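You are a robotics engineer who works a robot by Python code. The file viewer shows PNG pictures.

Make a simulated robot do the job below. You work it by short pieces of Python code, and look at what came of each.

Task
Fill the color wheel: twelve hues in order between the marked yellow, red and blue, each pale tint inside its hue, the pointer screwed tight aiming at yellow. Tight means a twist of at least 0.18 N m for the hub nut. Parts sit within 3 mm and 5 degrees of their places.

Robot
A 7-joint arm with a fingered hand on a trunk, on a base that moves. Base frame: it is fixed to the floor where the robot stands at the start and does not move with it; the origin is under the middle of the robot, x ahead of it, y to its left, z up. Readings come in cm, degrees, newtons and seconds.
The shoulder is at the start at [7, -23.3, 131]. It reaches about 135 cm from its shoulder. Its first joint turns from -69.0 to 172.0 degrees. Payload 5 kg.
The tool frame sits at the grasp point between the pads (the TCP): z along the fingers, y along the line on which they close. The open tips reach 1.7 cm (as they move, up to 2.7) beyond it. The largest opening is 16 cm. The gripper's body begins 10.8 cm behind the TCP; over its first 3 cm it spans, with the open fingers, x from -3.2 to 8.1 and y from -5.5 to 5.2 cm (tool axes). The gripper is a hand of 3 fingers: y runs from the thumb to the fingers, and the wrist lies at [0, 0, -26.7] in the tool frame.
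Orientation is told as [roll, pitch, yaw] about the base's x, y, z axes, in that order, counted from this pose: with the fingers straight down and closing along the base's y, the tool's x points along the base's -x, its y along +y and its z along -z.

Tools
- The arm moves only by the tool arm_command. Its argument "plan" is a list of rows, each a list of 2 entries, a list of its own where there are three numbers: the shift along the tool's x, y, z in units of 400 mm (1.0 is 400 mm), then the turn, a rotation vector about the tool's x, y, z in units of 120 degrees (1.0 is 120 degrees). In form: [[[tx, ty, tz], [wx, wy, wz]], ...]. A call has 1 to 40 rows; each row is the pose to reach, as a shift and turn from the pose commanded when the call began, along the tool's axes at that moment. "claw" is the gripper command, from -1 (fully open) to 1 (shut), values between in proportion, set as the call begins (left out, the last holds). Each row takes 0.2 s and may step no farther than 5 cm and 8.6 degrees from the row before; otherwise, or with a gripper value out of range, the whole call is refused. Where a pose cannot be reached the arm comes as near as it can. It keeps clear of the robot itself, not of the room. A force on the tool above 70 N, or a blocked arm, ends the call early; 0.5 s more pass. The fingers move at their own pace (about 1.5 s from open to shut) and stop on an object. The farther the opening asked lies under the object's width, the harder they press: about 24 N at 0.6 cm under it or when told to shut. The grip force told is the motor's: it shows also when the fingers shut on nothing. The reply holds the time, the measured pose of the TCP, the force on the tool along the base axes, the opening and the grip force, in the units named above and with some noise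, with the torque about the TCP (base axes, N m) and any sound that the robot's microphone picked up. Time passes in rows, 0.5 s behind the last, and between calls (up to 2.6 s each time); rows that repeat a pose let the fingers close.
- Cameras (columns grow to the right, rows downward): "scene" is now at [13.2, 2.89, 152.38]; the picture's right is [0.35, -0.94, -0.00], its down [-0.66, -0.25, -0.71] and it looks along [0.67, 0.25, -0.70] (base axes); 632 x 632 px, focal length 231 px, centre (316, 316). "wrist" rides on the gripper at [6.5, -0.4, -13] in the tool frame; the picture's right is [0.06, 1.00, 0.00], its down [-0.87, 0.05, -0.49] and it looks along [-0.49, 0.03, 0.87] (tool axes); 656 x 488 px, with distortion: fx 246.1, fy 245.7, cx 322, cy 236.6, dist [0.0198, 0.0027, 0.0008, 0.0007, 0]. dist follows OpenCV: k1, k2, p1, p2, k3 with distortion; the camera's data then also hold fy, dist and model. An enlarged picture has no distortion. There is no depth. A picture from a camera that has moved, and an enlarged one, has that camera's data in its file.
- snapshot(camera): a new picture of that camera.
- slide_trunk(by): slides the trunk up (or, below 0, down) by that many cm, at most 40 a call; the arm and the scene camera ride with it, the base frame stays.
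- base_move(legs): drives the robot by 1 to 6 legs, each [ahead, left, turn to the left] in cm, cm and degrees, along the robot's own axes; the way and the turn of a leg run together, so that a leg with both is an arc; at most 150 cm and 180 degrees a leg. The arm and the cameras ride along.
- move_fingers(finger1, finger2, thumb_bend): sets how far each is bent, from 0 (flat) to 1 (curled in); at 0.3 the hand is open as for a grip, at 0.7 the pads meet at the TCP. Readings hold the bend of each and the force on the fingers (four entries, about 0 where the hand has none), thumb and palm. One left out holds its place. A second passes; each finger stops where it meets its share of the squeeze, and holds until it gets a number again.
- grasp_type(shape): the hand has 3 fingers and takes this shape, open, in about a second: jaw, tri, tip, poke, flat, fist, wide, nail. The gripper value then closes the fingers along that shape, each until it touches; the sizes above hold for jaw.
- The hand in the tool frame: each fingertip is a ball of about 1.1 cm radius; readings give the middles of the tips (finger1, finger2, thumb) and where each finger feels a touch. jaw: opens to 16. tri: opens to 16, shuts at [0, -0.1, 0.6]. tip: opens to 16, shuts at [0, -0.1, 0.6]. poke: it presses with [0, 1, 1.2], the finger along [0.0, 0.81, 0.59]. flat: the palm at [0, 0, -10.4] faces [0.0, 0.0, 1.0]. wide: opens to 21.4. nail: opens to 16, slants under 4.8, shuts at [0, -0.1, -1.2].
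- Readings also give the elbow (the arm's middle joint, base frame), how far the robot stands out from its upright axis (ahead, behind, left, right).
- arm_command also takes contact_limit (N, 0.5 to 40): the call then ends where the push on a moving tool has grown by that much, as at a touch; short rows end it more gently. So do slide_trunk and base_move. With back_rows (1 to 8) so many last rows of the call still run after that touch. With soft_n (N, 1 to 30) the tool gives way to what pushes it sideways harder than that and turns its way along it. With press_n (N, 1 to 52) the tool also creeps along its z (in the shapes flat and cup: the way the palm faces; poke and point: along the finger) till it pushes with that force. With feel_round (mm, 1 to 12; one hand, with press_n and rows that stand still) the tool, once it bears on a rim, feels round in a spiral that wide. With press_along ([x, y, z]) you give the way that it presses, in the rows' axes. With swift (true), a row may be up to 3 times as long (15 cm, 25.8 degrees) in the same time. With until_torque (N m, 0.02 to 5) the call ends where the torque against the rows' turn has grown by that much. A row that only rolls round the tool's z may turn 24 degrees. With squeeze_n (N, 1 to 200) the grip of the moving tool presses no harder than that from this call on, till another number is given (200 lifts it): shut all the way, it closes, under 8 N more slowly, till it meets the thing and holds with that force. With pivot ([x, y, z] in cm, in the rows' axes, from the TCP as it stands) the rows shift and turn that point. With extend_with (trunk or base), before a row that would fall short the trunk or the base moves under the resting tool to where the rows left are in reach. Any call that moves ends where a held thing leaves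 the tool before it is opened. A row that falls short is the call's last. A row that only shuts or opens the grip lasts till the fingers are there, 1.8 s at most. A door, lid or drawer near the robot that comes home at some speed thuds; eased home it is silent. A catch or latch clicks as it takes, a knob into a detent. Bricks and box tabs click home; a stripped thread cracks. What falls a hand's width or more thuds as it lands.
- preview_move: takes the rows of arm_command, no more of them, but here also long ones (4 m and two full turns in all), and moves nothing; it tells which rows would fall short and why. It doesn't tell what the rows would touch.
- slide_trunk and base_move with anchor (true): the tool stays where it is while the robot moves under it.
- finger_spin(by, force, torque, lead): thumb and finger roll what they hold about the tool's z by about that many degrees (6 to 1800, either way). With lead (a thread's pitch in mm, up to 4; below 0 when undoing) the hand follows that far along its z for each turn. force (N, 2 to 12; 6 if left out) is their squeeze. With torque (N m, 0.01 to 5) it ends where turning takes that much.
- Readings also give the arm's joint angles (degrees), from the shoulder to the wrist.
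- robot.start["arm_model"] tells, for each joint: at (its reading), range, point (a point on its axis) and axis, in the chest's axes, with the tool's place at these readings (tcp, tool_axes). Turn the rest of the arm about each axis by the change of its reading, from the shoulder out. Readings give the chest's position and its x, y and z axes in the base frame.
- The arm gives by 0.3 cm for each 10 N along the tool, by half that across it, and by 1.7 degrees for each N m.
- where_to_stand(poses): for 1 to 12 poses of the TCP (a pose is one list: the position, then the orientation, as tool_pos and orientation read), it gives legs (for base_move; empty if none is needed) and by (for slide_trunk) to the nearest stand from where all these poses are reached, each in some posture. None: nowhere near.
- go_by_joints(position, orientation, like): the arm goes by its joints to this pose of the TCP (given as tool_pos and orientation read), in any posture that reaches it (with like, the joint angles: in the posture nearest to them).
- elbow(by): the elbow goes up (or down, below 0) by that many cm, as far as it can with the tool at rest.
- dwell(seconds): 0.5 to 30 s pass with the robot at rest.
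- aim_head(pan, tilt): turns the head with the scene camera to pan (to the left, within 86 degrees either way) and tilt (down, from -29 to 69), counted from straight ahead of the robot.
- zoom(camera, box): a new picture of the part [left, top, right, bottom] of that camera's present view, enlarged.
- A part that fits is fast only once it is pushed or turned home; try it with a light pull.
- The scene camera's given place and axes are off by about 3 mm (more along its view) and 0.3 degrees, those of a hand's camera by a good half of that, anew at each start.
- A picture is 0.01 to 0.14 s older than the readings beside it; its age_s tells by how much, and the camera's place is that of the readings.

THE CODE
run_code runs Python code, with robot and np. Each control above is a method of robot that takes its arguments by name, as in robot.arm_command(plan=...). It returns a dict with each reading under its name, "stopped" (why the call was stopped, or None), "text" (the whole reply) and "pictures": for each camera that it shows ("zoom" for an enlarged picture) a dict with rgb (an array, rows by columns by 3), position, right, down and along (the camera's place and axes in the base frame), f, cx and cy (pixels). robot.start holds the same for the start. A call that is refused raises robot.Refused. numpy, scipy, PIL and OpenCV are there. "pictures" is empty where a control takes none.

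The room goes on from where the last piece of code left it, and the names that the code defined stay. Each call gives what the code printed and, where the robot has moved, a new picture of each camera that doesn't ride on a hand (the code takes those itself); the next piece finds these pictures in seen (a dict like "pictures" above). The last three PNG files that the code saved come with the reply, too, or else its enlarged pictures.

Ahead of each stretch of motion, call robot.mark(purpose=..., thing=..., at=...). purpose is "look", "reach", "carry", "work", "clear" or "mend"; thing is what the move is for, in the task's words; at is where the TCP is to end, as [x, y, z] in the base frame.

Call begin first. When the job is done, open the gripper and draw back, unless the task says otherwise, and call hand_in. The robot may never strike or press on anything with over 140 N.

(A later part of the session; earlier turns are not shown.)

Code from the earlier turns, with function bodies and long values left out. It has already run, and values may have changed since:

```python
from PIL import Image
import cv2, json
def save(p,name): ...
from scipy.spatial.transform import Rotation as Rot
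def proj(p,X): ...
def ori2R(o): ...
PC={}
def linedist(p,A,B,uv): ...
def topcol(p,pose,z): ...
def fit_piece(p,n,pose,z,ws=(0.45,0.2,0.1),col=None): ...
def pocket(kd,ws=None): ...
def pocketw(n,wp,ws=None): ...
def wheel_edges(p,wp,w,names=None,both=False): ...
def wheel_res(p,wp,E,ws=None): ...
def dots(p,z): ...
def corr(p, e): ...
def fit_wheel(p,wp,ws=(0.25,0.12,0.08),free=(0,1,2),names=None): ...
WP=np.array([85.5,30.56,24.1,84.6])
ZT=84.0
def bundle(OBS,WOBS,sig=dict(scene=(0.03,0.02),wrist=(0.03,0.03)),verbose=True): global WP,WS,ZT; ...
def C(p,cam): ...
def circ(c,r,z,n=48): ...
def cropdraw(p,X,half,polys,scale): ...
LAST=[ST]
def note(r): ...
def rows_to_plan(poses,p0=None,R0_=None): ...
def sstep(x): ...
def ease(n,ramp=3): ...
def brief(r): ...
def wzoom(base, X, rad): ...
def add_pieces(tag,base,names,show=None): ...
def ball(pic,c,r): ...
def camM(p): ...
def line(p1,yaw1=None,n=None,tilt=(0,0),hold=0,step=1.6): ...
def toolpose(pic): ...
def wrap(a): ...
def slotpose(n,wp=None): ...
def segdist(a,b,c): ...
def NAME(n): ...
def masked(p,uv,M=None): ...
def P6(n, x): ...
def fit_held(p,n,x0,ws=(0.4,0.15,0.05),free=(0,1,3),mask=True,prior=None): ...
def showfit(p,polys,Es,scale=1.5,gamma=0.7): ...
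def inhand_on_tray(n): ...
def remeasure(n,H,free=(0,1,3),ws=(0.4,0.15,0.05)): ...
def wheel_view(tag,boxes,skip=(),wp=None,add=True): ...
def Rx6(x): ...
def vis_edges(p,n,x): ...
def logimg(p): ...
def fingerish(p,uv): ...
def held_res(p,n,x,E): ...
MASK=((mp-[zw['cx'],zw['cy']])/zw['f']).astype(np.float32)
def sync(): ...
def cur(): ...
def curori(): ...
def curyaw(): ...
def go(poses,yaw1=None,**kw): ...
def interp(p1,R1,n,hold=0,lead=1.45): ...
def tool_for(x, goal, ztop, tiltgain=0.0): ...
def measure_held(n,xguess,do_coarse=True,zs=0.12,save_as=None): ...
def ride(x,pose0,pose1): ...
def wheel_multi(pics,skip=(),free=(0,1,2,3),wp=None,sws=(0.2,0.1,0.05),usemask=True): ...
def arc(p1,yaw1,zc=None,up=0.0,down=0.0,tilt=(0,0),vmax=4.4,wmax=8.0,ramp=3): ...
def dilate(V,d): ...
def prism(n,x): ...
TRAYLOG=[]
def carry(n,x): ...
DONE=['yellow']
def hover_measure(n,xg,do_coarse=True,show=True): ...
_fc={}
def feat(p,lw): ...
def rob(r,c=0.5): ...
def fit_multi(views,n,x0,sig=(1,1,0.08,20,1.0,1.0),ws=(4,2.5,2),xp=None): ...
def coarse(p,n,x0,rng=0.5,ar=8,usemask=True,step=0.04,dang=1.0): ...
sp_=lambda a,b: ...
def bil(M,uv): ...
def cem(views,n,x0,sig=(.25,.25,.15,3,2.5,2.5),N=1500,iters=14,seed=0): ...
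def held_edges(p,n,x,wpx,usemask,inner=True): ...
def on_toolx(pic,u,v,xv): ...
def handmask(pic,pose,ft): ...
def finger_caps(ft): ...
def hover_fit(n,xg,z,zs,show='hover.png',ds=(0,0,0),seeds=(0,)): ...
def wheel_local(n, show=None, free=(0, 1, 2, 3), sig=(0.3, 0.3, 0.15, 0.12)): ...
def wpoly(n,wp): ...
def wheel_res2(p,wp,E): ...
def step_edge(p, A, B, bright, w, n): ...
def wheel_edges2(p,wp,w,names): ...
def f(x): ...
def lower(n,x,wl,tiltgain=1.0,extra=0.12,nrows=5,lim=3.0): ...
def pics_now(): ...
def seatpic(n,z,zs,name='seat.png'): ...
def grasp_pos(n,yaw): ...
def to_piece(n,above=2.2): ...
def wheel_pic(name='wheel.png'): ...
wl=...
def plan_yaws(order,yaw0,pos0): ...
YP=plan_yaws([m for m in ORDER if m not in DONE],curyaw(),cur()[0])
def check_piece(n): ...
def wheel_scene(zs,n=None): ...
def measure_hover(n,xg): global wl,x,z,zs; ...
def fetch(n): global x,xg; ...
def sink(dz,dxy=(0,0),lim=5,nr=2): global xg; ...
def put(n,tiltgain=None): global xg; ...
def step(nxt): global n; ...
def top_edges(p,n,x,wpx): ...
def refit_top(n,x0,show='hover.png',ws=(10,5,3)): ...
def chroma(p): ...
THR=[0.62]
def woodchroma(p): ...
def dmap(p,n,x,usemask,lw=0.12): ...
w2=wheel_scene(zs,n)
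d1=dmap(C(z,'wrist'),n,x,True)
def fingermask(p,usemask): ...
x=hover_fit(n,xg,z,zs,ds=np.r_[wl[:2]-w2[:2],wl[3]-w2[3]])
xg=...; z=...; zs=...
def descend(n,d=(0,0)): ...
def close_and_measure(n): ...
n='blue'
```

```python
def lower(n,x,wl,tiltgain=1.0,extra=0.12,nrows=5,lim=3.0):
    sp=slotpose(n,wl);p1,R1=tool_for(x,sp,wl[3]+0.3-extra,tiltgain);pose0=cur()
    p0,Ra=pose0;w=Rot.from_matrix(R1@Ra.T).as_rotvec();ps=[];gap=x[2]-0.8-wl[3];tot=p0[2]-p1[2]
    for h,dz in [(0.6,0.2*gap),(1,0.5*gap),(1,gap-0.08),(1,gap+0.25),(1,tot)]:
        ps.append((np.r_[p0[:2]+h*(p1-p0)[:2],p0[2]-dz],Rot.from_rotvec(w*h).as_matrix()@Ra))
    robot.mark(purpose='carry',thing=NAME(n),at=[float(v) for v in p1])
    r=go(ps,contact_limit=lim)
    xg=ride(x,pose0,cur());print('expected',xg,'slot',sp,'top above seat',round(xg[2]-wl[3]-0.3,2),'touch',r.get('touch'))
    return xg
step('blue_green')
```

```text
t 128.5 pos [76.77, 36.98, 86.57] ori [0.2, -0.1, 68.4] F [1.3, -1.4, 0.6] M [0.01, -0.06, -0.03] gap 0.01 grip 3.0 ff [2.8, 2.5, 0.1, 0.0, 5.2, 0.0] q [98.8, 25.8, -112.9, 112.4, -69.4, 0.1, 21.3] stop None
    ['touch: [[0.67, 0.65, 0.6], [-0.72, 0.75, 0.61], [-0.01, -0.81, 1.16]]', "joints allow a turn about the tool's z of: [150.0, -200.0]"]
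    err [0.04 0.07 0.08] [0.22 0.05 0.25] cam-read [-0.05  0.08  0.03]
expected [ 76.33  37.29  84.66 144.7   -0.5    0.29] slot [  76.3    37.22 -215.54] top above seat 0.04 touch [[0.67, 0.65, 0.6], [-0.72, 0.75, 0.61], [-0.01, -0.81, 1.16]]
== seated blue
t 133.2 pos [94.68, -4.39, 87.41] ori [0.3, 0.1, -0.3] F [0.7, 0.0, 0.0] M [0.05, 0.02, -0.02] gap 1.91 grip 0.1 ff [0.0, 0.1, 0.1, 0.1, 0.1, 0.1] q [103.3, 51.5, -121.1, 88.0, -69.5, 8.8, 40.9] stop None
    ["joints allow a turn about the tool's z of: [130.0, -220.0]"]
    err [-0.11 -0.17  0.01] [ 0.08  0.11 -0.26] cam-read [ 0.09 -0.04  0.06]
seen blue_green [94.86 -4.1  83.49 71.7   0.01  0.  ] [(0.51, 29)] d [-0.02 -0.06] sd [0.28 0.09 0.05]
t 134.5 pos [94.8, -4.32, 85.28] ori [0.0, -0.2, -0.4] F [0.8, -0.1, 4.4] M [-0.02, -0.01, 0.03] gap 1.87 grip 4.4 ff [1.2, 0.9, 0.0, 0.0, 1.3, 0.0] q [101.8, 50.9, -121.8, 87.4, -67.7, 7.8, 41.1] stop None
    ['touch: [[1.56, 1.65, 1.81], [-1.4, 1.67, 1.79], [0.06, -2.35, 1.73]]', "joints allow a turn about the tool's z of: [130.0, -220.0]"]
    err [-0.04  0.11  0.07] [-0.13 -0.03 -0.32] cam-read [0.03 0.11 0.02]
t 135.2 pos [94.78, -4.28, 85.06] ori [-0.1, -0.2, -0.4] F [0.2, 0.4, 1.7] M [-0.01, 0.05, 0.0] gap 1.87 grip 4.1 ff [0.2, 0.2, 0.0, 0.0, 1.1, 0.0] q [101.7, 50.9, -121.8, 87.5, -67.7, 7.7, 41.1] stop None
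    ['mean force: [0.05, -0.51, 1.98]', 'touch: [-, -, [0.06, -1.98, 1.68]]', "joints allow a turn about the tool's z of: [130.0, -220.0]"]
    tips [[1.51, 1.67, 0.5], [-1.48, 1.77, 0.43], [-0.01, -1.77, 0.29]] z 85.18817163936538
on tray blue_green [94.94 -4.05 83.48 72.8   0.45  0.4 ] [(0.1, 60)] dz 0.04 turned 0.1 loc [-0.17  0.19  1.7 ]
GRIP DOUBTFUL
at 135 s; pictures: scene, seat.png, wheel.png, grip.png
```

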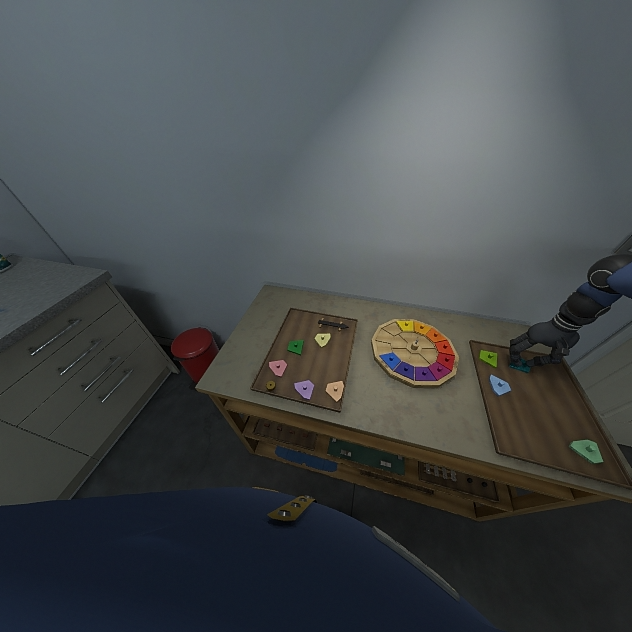

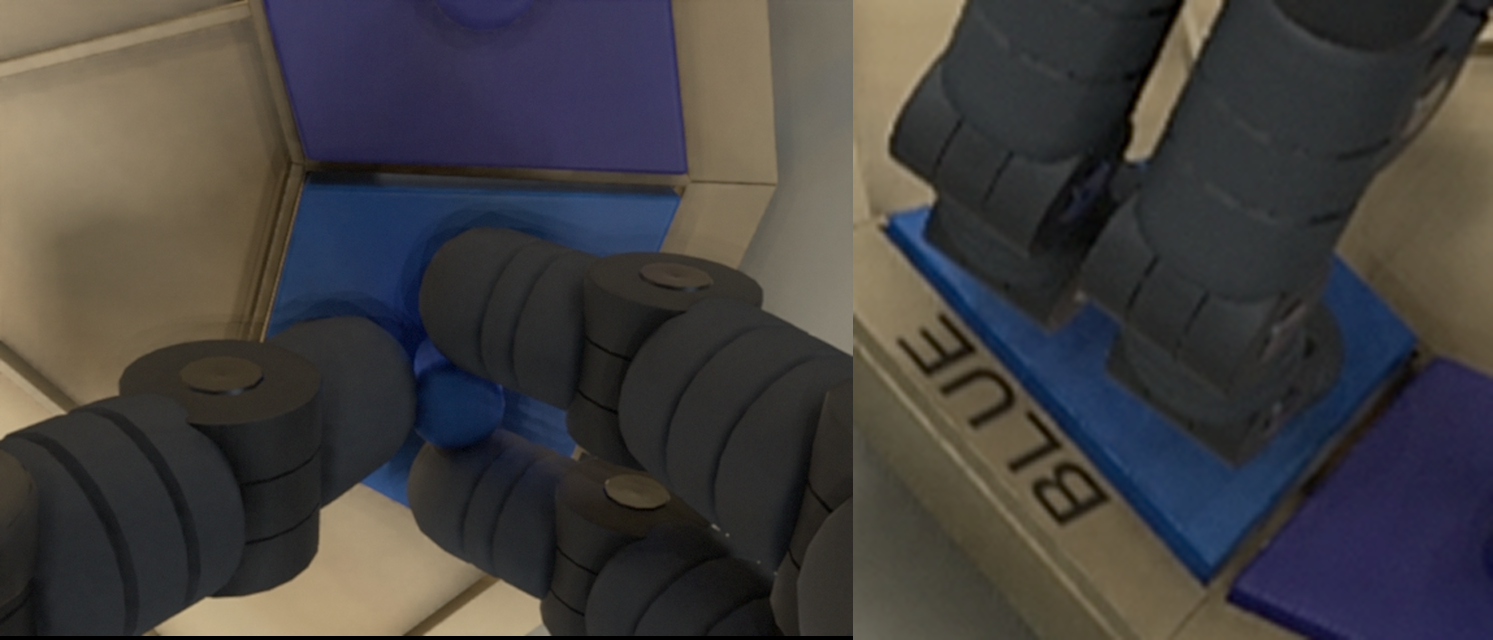

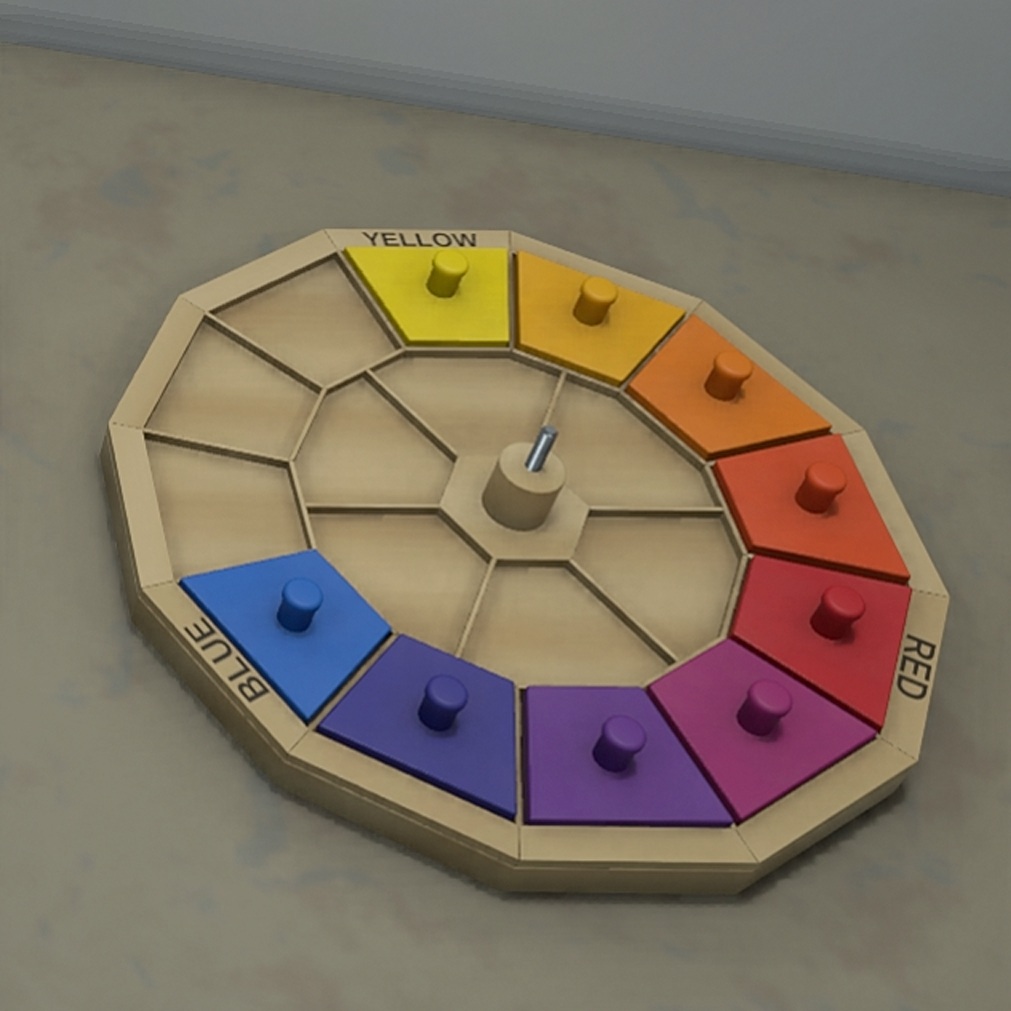

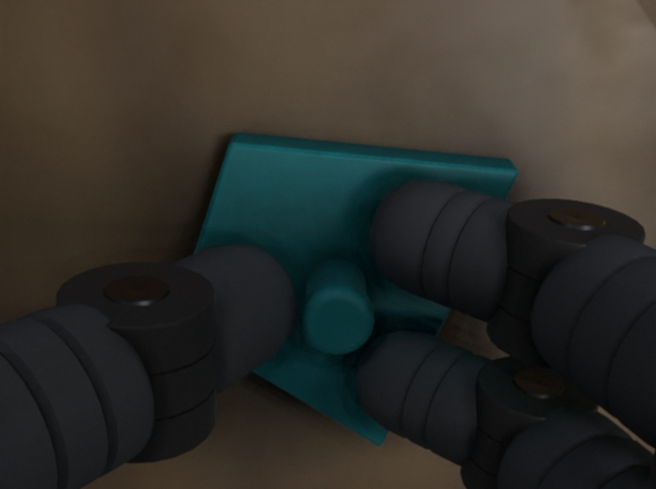

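```python
robot.mark(purpose='mend',thing=NAME(n),at=[float(v) for v in cur()[0]+[0,0,.15]])
p0,Ra=cur();r=go([(p0+[0,0,0.14],Ra)]*6,claw=1,squeeze_n=5);print(r['fingertips'])
z=robot.zoom(camera='wrist',box=[222,130,422,279])['pictures']['zoom'];save(z,'grip.png')
```

```text
t 136.5 pos [94.78, -4.29, 85.07] ori [-0.1, -0.2, -0.4] F [-0.9, -0.5, 1.2] M [-0.02, 0.0, 0.01] gap 1.38 grip 4.8 ff [0.0, 0.0, 0.0, 0.0, 1.2, 0.1] q [101.7, 50.9, -121.8, 87.5, -67.7, 7.7, 41.1] stop stopped in row 5: the held thing left the tool; the commanded pose is now the measured one
    ['mean force: [0.58, -0.15, 1.08]', 'touch: [-, -, [0.04, -1.53, 1.47]]', "joints allow a turn about the tool's z of: [130.0, -220.0]", 'stopped in row 5: the held thing left the tool; the commanded pose is now the measured one']
    err [ 0.    0.   -0.13] [ 0.   -0.01 -0.01] cam-read [-0.01  0.05  0.13]
[[1.51, 1.38, 0.46], [-1.49, 1.43, 0.45], [-0.07, -1.63, 0.3]]
at 137 s; pictures: scene, grip.png
```

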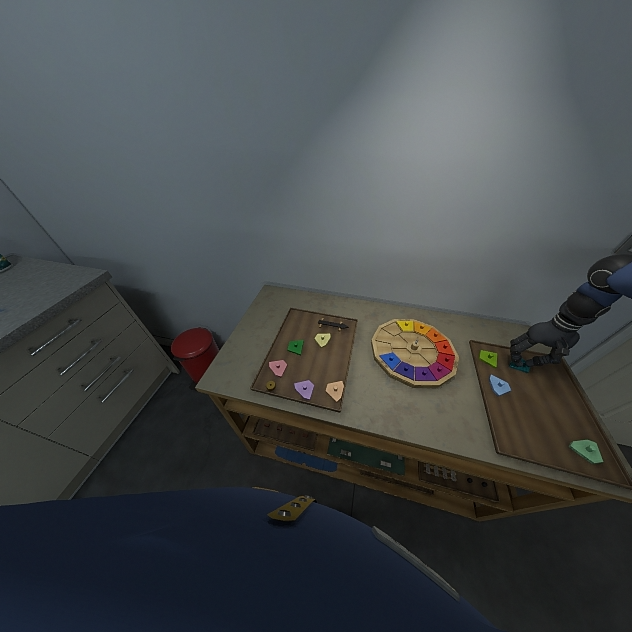

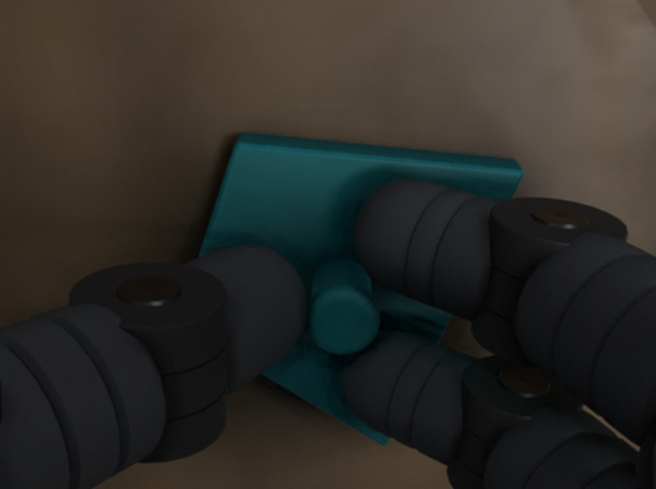

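```python
r=note(robot.arm_command(plan=[[[0,0,0],[0,0,0]]]*4,claw=1,squeeze_n=5));sync();brief(r);print(r['fingertips'])
z=robot.zoom(camera='wrist',box=[222,130,422,279])['pictures']['zoom'];save(z,'grip.png')
```

```text
t 137.8 pos [94.79, -4.25, 85.09] ori [-0.1, -0.2, -0.4] F [0.4, 0.0, 2.3] M [0.04, 0.02, 0.01] gap 0.96 grip 2.8 ff [1.3, 0.5, 0.0, 0.0, 0.6, 0.0] q [101.7, 50.9, -121.8, 87.5, -67.7, 7.8, 41.1] stop None
    ['mean force: [0.06, -0.2, 1.74]', 'touch: [[1.65, 0.98, 1.81], [-0.66, 0.79, 0.5], [0.06, -1.15, 1.31]]', "joints allow a turn about the tool's z of: [130.0, -220.0]"]
[[1.45, 1.2, 0.52], [-1.52, 1.31, 0.51], [0.0, -1.41, 0.24]]
at 138 s; pictures: scene, grip.png
```

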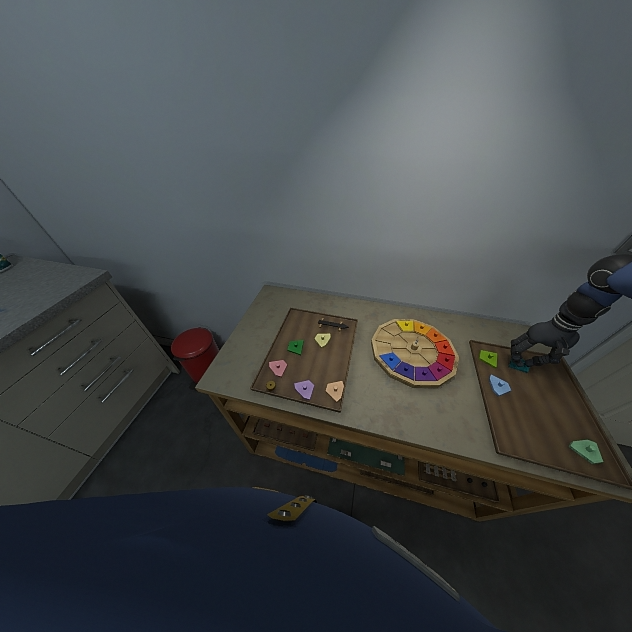

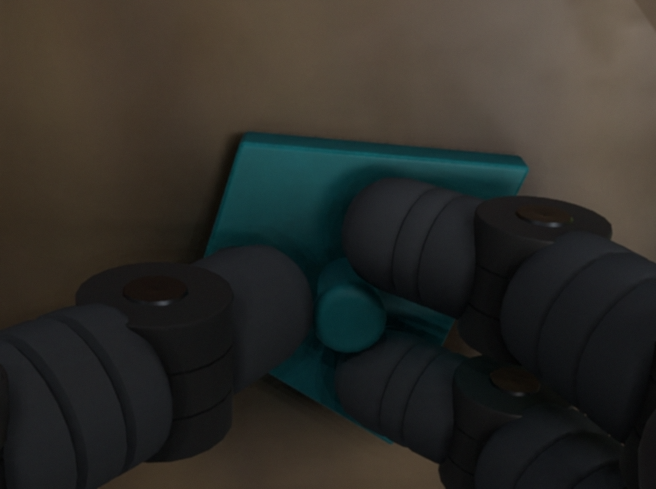

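```python
r=note(robot.arm_command(plan=[[[0,0,0],[0,0,0]]]*5,claw=1,squeeze_n=5));sync();brief(r);print(r['fingertips'],r['bend'])
z=robot.zoom(camera='wrist',box=[222,130,422,279])['pictures']['zoom'];save(z,'grip.png')
```

```text
t 139.3 pos [94.79, -4.29, 85.09] ori [-0.1, -0.2, -0.4] F [0.5, -1.5, 3.0] M [-0.03, -0.03, 0.01] gap 0.69 grip 3.8 ff [0.5, 2.5, 0.0, 0.0, 3.4, 0.1] q [101.8, 50.9, -121.8, 87.5, -67.7, 7.7, 41.1] stop None
    ['mean force: [0.35, 0.08, 1.99]', 'touch: [[0.64, 0.69, 0.54], [-1.04, 0.82, 1.07], [0.01, -0.73, 1.03]]', "joints allow a turn about the tool's z of: [130.0, -220.0]"]
[[1.52, 1.05, 0.59], [-1.47, 1.16, 0.49], [0.03, -1.34, 0.28]] [0.7, 0.7, 0.68]
at 139 s; pictures: scene, grip.png
```

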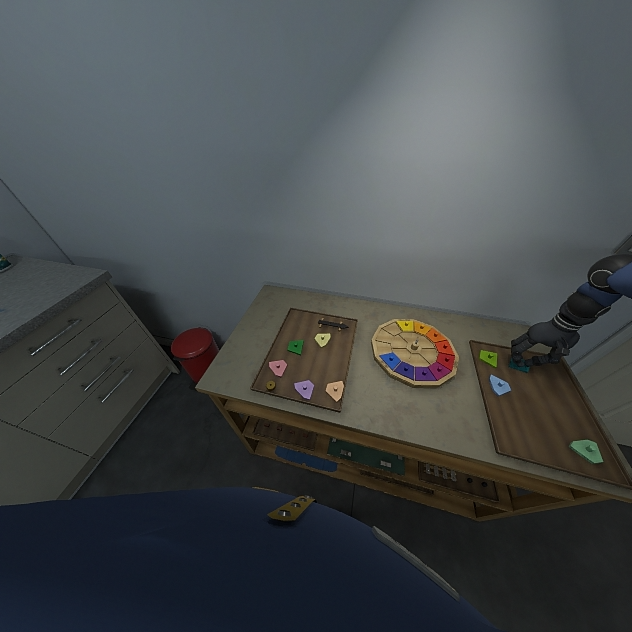

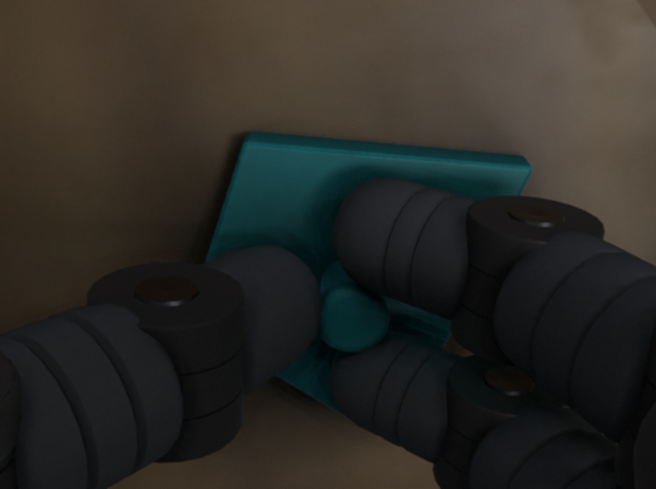

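```python
pc=C(z,'wrist');p,R=cur();xg=np.r_[(p+R@[-0.1,0.5,0])[:2],ZT,PC[n][2],0,0]
x1,sc=cem([(pc,True,1)],n,xg,sig=(.15,.15,.05,3,.5,.5),N=800)
x=fit_multi([(pc,True,1)],n,x1,sig=(1,1,.1,20,.5,.5),ws=(3,2))[0];print(x,R.T@(x[:3]-p))
xg=carry(n,x);print('    tips',LAST[0]['fingertips'])
measure_hover(n,xg)
```

```text
[94.91 -3.78 83.49 73.19  0.14  0.31] [-0.13  0.47  1.72]
t 143.5 pos [81.2, 40.32, 87.57] ori [-0.1, -0.1, 41.0] F [-0.2, 0.0, -0.7] M [-0.02, 0.04, 0.01] gap 0.34 grip 3.5 ff [0.9, 1.6, 0.1, 0.0, 1.6, 0.0] q [100.6, 21.5, -114.0, 105.3, -68.2, 4.0, 46.3] stop None
    ['touch: [[0.73, 0.71, 0.63], [-0.73, 0.68, 0.63], [-0.01, -0.25, 0.59]]', "joints allow a turn about the tool's z of: [130.0, -230.0]"]
    err [ 0.15 -0.04 -0.27] [-0.02  0.06  0.08] cam-read [-0.01  0.08 -0.1 ]
    tips [[1.52, 1.13, 0.67], [-1.56, 1.08, 0.65], [0.03, -1.22, 0.34]]
wheel here [85.34 30.88 24.35 84.22] d [-0.03  0.04  0.04 -0.11] sd [0.   0.   0.03 0.01] n 317 med 0.28
wheel in scene [85.37 30.83 24.3  84.33] 254 0.2
search [ 80.86  40.92  85.52 111.1    1.39   3.76] 51.2 
joint [ 80.89  40.9   85.45 111.07   1.49   3.41] [(0.2, 61), (0.35, 127)] sd [0.01 0.01 0.03 0.31 0.78 0.48] 
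expected [ 80.98  40.84  85.71 114.39  -0.02   0.51] loc [-0.11  0.58  2.02]
slot [  80.8    40.91 -245.65]
at 144 s; pictures: scene, hover.png
```

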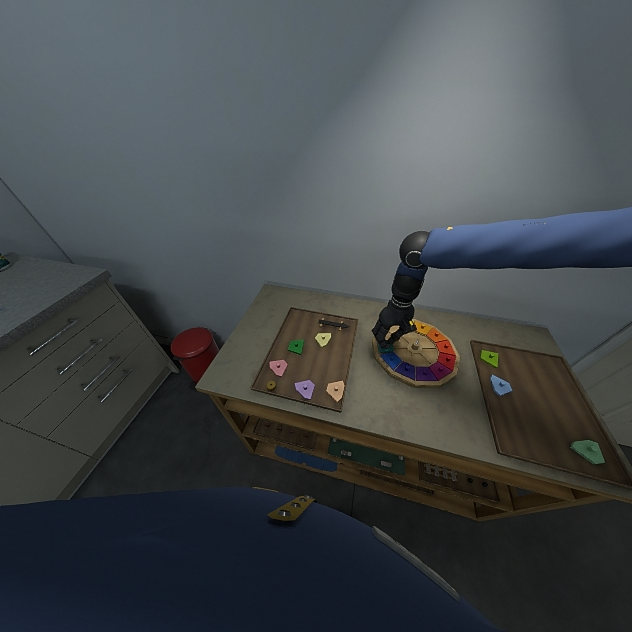

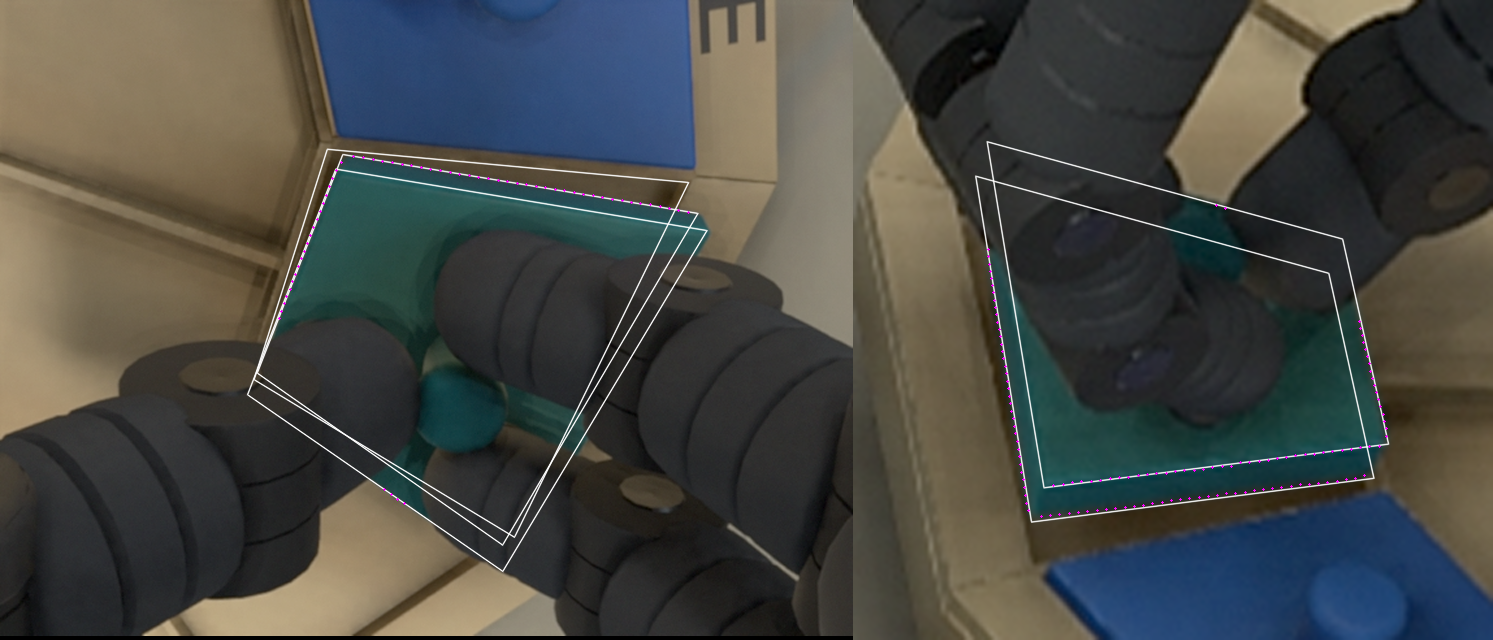

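```python
def descend(n,d=(0,0)):
    yw=YP[n][0];g=grasp_pos(n,yw)+np.r_[d,0];p0,_=cur();R1=ori2R([0,0,yw])
    g[2]=p0[2]+85.22-(0.75*LAST[0]['tool_pos'][2]+0.25*(p0[2]-0.07))
    r=go([(np.r_[g[:2],p0[2]+s*(g[2]-p0[2])],R1) for s in (0.35,0.75,0.94,1)])
    for i in range(2):
        ff=r['finger forces']
        if ff[0]+ff[1]+ff[4]>0.7: break
        p0,Ra=cur();r=go([(p0-[0,0,0.12],Ra)])
    return r
def close_and_measure(n):
    r=note(robot.arm_command(plan=[[[0,0,0],[0,0,0]]]*3,claw=1,squeeze_n=5));sync();brief(r);print('    tips',r['fingertips'],'z',cur()[0][2])
    z=robot.zoom(camera='wrist',box=[222,130,422,279])['pictures']['zoom'];pc=C(z,'wrist');p,R=cur()
    xg=np.r_[(p+R@[0,0.45,0])[:2],ZT,PC[n][2],0,0]
    x1,sc=cem([(pc,True,1)],n,xg,sig=(.15,.15,.05,3,.5,.5),N=800)
    o=fit_multi([(pc,True,1)],n,x1,sig=(1,1,.1,20,.5,.5),ws=(3,2));x=o[0]
    print('on tray',n,x,o[2],'dz',round(x[2]-ZT,2),'turned',round(wrap(x[3]-PC[n][2]),1),'loc',R.T@(x[:3]-p))
    if np.linalg.norm(x[:2]-xg[:2])>0.45 or abs(wrap(x[3]-xg[3]))>7: print('fit doubtful, using guess');x=xg
    TRAYLOG.append((n,z,x.copy(),p.copy()))
    ff=r['finger forces'];ok=min(ff[0],ff[1],ff[4])>0.25 and r['finger_gap']<0.8 and r['fingertips'][2][1]>-1.7
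    return ok,x
def carry(n,x):
    sp=slotpose(n);y0=curyaw();pose0=cur()
    p1,R1=tool_for(np.r_[x[:2],ZT,x[3:]],sp,WP[3]+0.8+1.0)
    y1=y0+wrap(sp[2]-x[3]);y1=YP[n][1]+wrap(y1-YP[n][1])
    zc=93.2 if segdist(pose0[0][:2],p1[:2],WP[:2])<8.5 else 91.0
    ps=arc(p1,y1,zc=zc,up=1,down=1);ps.append(ps[-1])
    robot.mark(purpose='carry',thing=NAME(n),at=[float(v) for v in p1-[0,0,1.5]])
    r=go(ps,y1)
    return ride(np.r_[x[:2],ZT,x[3:]],pose0,cur())
step('green')
```

```text
t 145.0 pos [80.98, 40.5, 86.62] ori [-2.4, -0.9, 44.0] F [0.9, 1.0, 0.8] M [-0.01, -0.03, 0.01] gap 0.34 grip 3.6 ff [0.9, 2.6, 0.0, 0.1, 2.9, 0.1] q [100.5, 20.6, -114.9, 106.4, -68.2, 0.9, 45.0] stop None
    ['touch: [[0.53, 0.71, 0.53], [-0.68, 0.69, 0.72], [0.04, -0.2, 0.64]]', "joints allow a turn about the tool's z of: [130.0, -220.0]"]
    err [-0.09 -0.03  0.06] [-0.23  0.02 -0.22] cam-read [-0.03 -0.08 -0.04]
expected [ 80.71  40.87  84.53 114.06   0.17   1.06] slot [  80.8    40.91 -245.65] top above seat 0.01 touch [[0.53, 0.71, 0.53], [-0.68, 0.69, 0.72], [0.04, -0.2, 0.64]]
== seated blue_green
t 149.5 pos [68.22, 70.46, 87.63] ori [0.4, 0.0, -10.1] F [0.1, -1.6, -1.2] M [-0.01, 0.01, -0.01] gap 1.64 grip 0.1 ff [0.0, 0.0, 0.0, 0.0, 0.0, 0.0] q [98.1, -7.7, -108.3, 94.0, -69.8, 6.3, 116.2] stop None
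    ["joints allow a turn about the tool's z of: [60.0, -220.0]"]
    err [-0.03 -0.07  0.14] [0.39 0.1  0.02] cam-read [-0.01  0.06 -0.03]
seen green [ 68.22  70.82  83.48 288.05  -0.     0.02] [(0.18, 70)] d [-0.06  0.02] sd [0.01 0.01 0.03]
t 150.5 pos [68.19, 70.61, 85.28] ori [-0.1, -0.2, -10.0] F [0.7, -0.6, 5.5] M [-0.05, -0.04, 0.01] gap 1.68 grip 0.1 ff [0.0, 1.7, 0.0, 0.0, 3.9, 0.0] q [96.5, -8.5, -109.5, 92.8, -69.5, 5.1, 115.8] stop None
    ['touch: [-, [-1.35, 1.67, 1.91], [0.25, -2.26, 1.91]]', "joints allow a turn about the tool's z of: [60.0, -300.0]"]
    err [ 0.07 -0.03  0.16] [-0.15 -0.07  0.17] cam-read [ 0.07 -0.04  0.1 ]
t 151.6 pos [68.19, 70.61, 85.26] ori [-0.1, -0.2, -10.0] F [0.4, -2.0, 3.3] M [-0.1, 0.04, -0.02] gap 0.18 grip 5.4 ff [1.6, 1.7, 0.0, 0.0, 6.7, 0.1] q [96.5, -8.5, -109.5, 92.8, -69.5, 5.1, 115.7] stop None
    ['mean force: [-0.18, -0.71, 5.01]', 'touch: [[0.68, 0.73, 0.51], [-0.6, 0.55, 0.61], [0.17, -1.11, 1.38]]', "joints allow a turn about the tool's z of: [60.0, -300.0]"]
    tips [[1.45, 1.01, 0.58], [-1.5, 0.79, 0.56], [-0.06, -1.32, 0.48]] z 85.36028851657491
on tray green [ 68.34  70.99  83.53 287.65  -0.32   0.77] [(0.11, 73)] dz 0.09 turned -0.5 loc [-0.01  0.44  1.83]
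t 157.7 pos [86.64, 42.16, 87.91] ori [-0.3, 0.3, 146.5] F [-0.4, -0.7, 0.3] M [0.0, -0.02, 0.05] gap 0.14 grip 4.5 ff [2.5, 3.2, 0.1, 0.1, 3.0, 0.0] q [107.3, 15.0, -125.4, 98.1, -57.4, 11.6, -60.4] stop None
    ['touch: [[0.74, 0.86, 0.55], [-0.63, 0.73, 0.73], [-0.01, -0.32, 0.49]]', "joints allow a turn about the tool's z of: [240.0, -120.0]"]
    err [ 0.04  0.09 -0.14] [ 0.03 -0.6  -0.22] cam-read [ 0.11  0.07 -0.01]
    tips [[1.45, 1.0, 0.56], [-1.5, 0.79, 0.56], [0.01, -1.25, 0.4]]
wheel here [85.33 30.77 24.36 84.3 ] d [-0.03 -0.07  0.05 -0.03] sd [0.   0.   0.03 0.01] n 373 med 0.3
wheel in scene [85.36 30.85 24.3  84.33] 314 0.2
search [86.37 41.7  86.08 83.73 -1.7   0.44] 53.9 
joint [86.37 41.7  86.07 83.61 -1.45 -0.11] [(0.09, 72), (0.41, 125)] sd [0.01 0.01 0.02 0.13 0.57 0.35] 
expected [86.52 41.87 85.99 84.1  -0.22 -1.4 ] loc [-0.04  0.67  1.83]
slot [  86.41   41.72 -275.64]
at 158 s; pictures: scene, seat.png, wheel.png, hover.png
```

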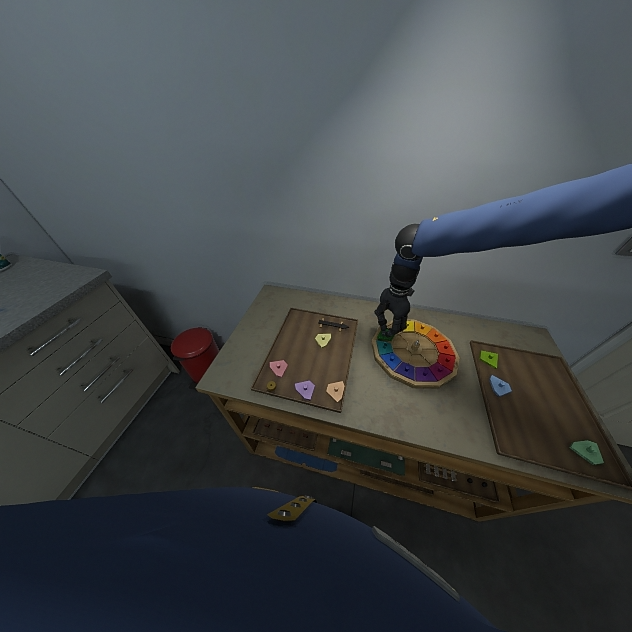

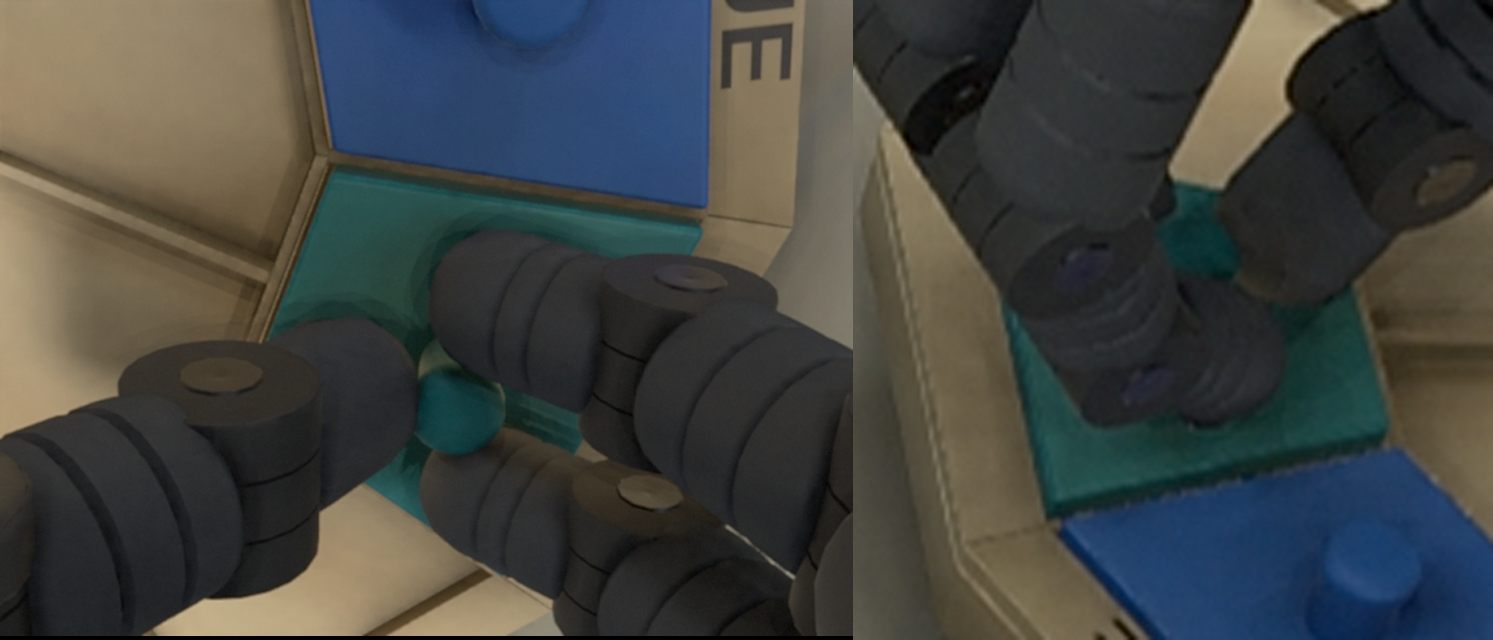

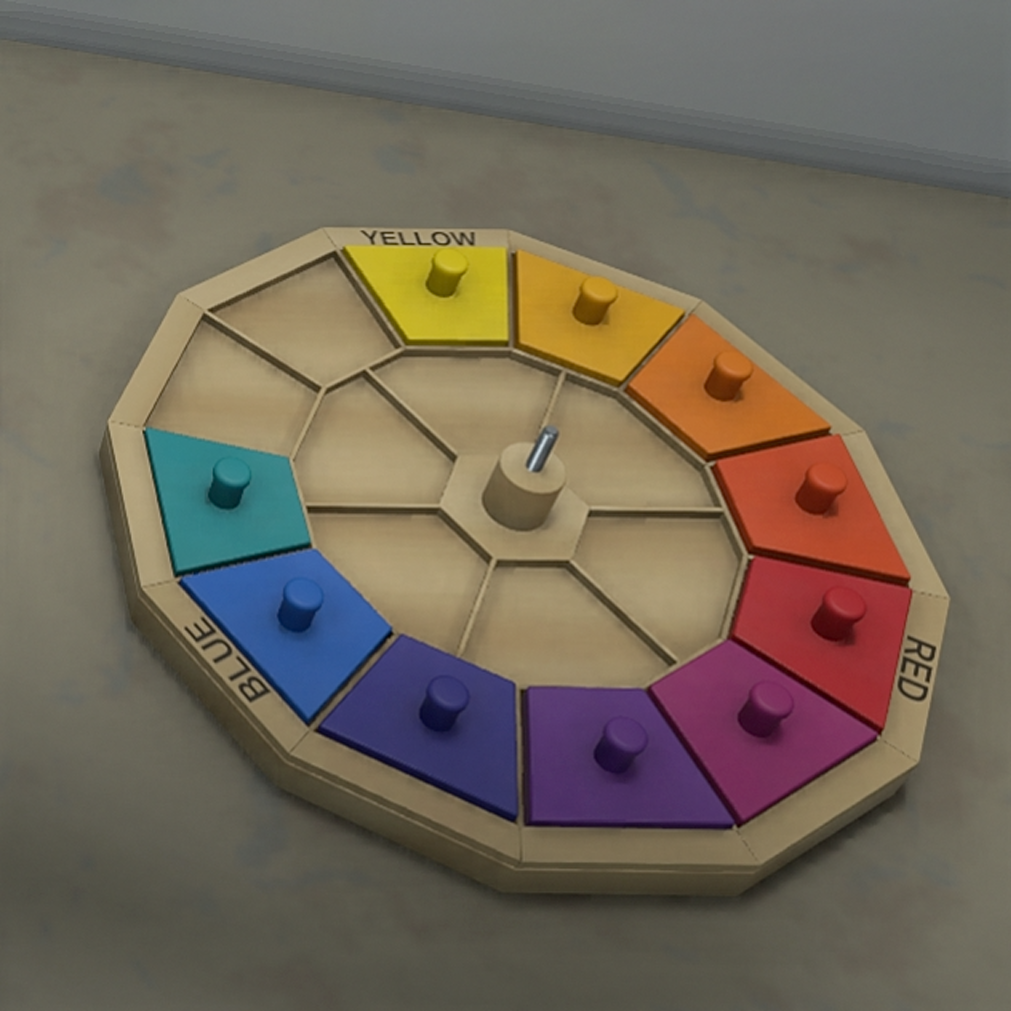

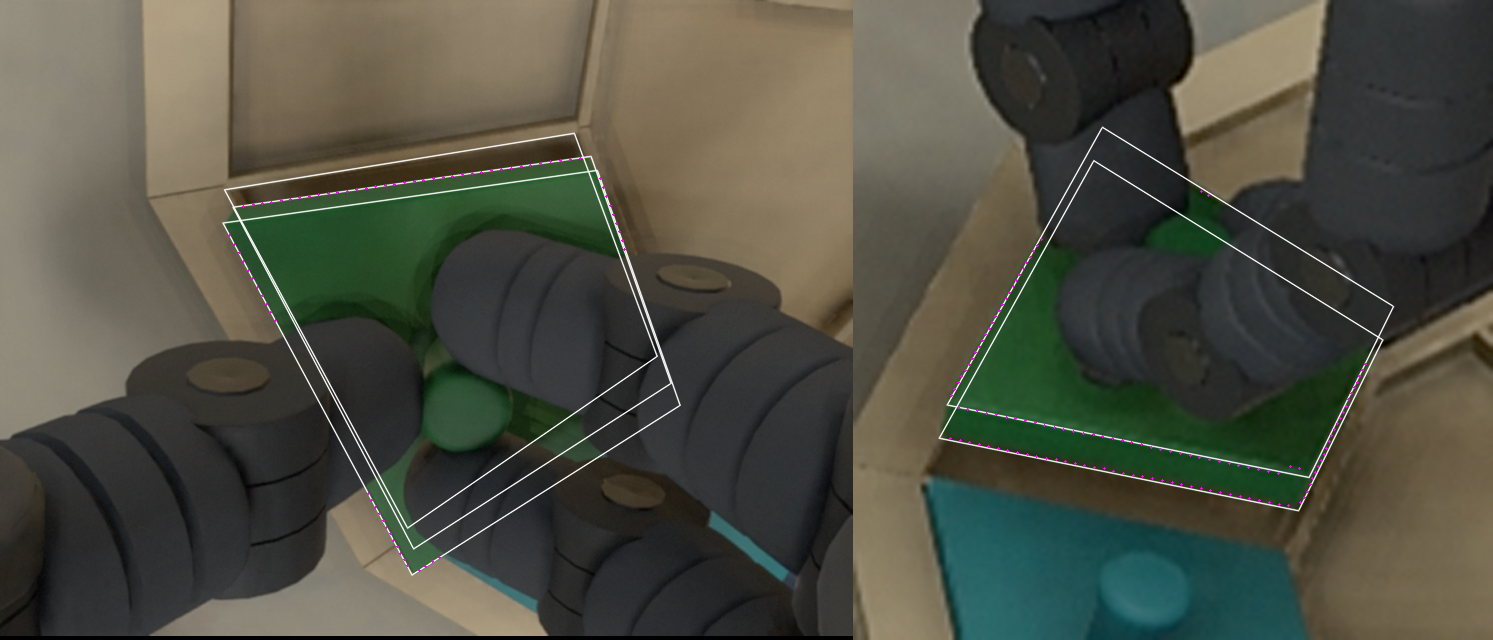

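```python
step('yellow_green')
```

```text
t 159.1 pos [86.7, 42.29, 86.57] ori [-0.4, 0.1, 147.3] F [-0.8, 0.2, 1.7] M [0.02, 0.01, 0.03] gap 0.14 grip 4.8 ff [2.7, 3.6, 0.0, 0.0, 4.1, 0.0] q [106.3, 14.8, -125.8, 97.6, -56.8, 10.9, -61.4] stop None
    ['touch: [[0.68, 0.77, 0.47], [-0.83, 0.7, 0.83], [0.06, -0.59, 1.06]]', "joints allow a turn about the tool's z of: [240.0, -120.0]"]
    err [ 0.01 -0.03  0.29] [ 0.14  0.16 -0.04] cam-read [ 0.11 -0.05  0.12]
expected [86.42 41.69 84.85 84.32 -1.31  0.03] slot [  86.41   41.72 -275.64] top above seat 0.25 touch [[0.68, 0.77, 0.47], [-0.83, 0.7, 0.83], [0.06, -0.59, 1.06]]
LOOK
at 159 s; pictures: scene, seat.png
```

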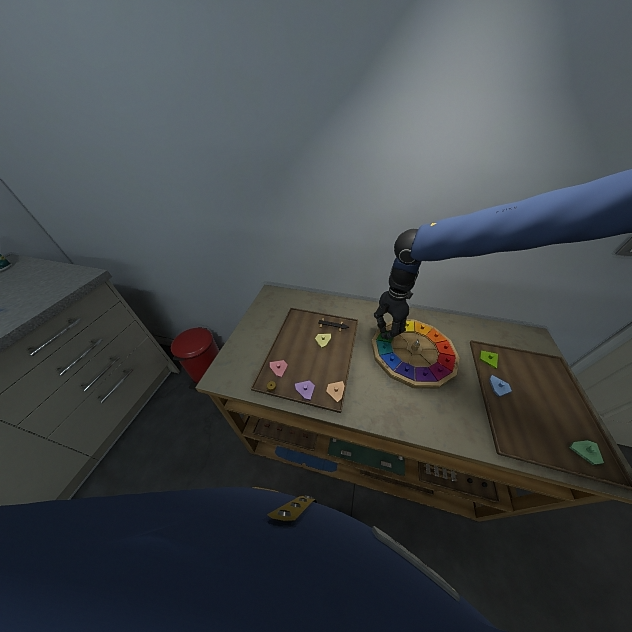

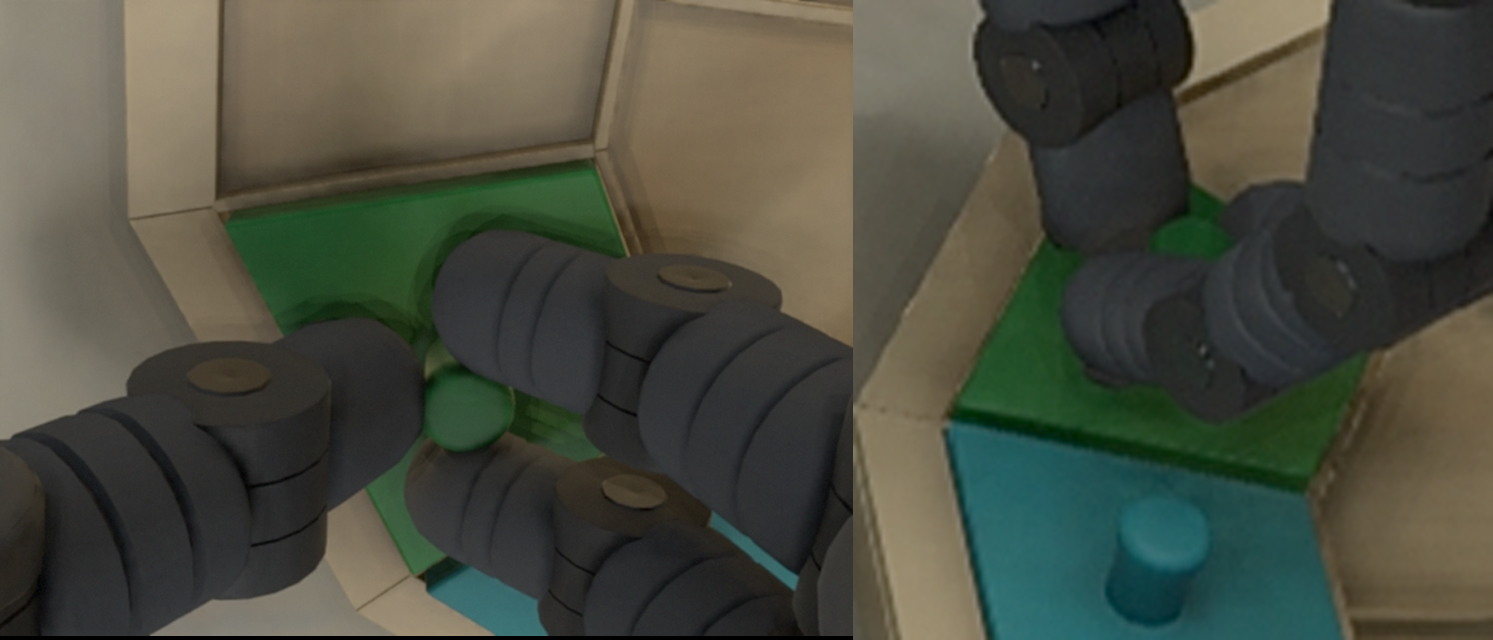

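```python
DONE.append('green')
def step(nxt):
    global n
    h=put(n);r=LAST[0]
    if r['tool_pos'][2]>86.68 or r['stopped'] or np.linalg.norm(r['contact_force'])>7: print('LOOK');return
    DONE.append(n);print('== seated',n)
    if nxt: n=nxt;fetch(n)
n='yellow_green';fetch(n)
```

```text
t 165.1 pos [93.25, 5.46, 87.28] ori [-0.3, 0.3, 10.2] F [-0.8, -0.1, -0.7] M [0.0, -0.02, -0.02] gap 1.71 grip 0.0 ff [0.1, 0.0, 0.0, 0.0, 0.0, 0.0] q [103.1, 46.0, -120.4, 93.5, -69.0, 7.4, 40.9] stop None
    ["joints allow a turn about the tool's z of: [130.0, -220.0]"]
    err [-0.15  0.05 -0.06] [-0.27  0.37  0.24] cam-read [-0.1   0.08  0.12]
seen yellow_green [ 93.23   5.65  83.44 264.07  -0.     0.  ] [(0.24, 62)] d [-0.02 -0.05] sd [0.01 0.01 0.06]
t 166.2 pos [93.39, 5.43, 85.31] ori [-0.1, -0.2, 9.9] F [0.6, 0.0, 1.6] M [-0.01, -0.01, -0.01] gap 1.71 grip 0.1 ff [0.0, 0.6, 0.1, 0.0, 0.4, 0.0] q [101.4, 46.2, -120.3, 93.0, -67.5, 6.2, 41.0] stop None
    ['touch: [-, [-1.18, 1.68, 1.93], [0.08, -2.24, 1.85]]', "joints allow a turn about the tool's z of: [130.0, -220.0]"]
    err [0.07 0.03 0.02] [-0.12 -0.08 -0.23] cam-read [-0.04  0.04  0.04]
t 167.3 pos [93.39, 5.44, 85.33] ori [-0.1, -0.2, 9.9] F [-0.3, 1.5, 2.6] M [0.0, -0.01, -0.02] gap 0.15 grip 4.7 ff [0.9, 2.0, 0.0, 0.0, 1.1, 0.0] q [101.4, 46.2, -120.3, 93.0, -67.5, 6.2, 41.0] stop None
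    ['mean force: [0.12, 0.22, 1.94]', 'touch: [[0.72, 0.47, 0.66], [-0.93, 0.45, 1.3], [0.0, -1.4, 1.35]]', "joints allow a turn about the tool's z of: [130.0, -220.0]"]
    tips [[1.59, 0.95, 0.62], [-1.47, 0.73, 0.71], [-0.05, -1.63, 0.48]] z 85.36851161365189
on tray yellow_green [ 93.3    5.71  83.51 264.01  -0.32  -0.14] [(0.23, 60)] dz 0.06 turned 0.0 loc [0.02 0.23 1.86]
t 172.8 pos [91.79, 39.92, 88.06] ori [-0.4, 0.0, 160.3] F [-0.1, 0.4, -0.3] M [0.02, -0.03, 0.01] gap 0.18 grip 5.0 ff [2.2, 1.9, 0.1, 0.0, 2.4, 0.0] q [106.5, 16.0, -125.8, 91.7, -58.1, 14.6, -80.6] stop None
    ['touch: [[0.71, 0.62, 0.63], [-0.65, 0.49, 0.52], [-0.06, -0.36, 0.66]]', "joints allow a turn about the tool's z of: [260.0, -100.0]"]
    err [-0.   -0.13  0.  ] [ 0.3  -0.16  0.17] cam-read [ 0.06 -0.05 -0.01]
    tips [[1.49, 0.95, 0.59], [-1.51, 0.65, 0.55], [0.05, -1.25, 0.46]]
wheel here [85.28 30.71 24.37 84.32] d [-0.09 -0.13  0.05 -0.  ] sd [0.   0.01 0.06 0.01] n 203 med 0.27
wheel in scene [85.36 30.84 24.33 84.33] 312 0.2
search [91.73 39.44 86.06 55.27  1.73  0.1 ] 35.7 
joint [91.71 39.43 86.08 55.38  1.11  0.48] [(0.39, 57), (0.24, 147)] sd [0.01 0.01 0.03 0.27 0.49 0.76] 
expected [91.79 39.65 86.13 54.48  0.47 -0.22] loc [0.02 0.47 1.97]
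slot [  91.69   39.66 -305.63]
at 173 s; pictures: scene, wheel.png, hover.png
```

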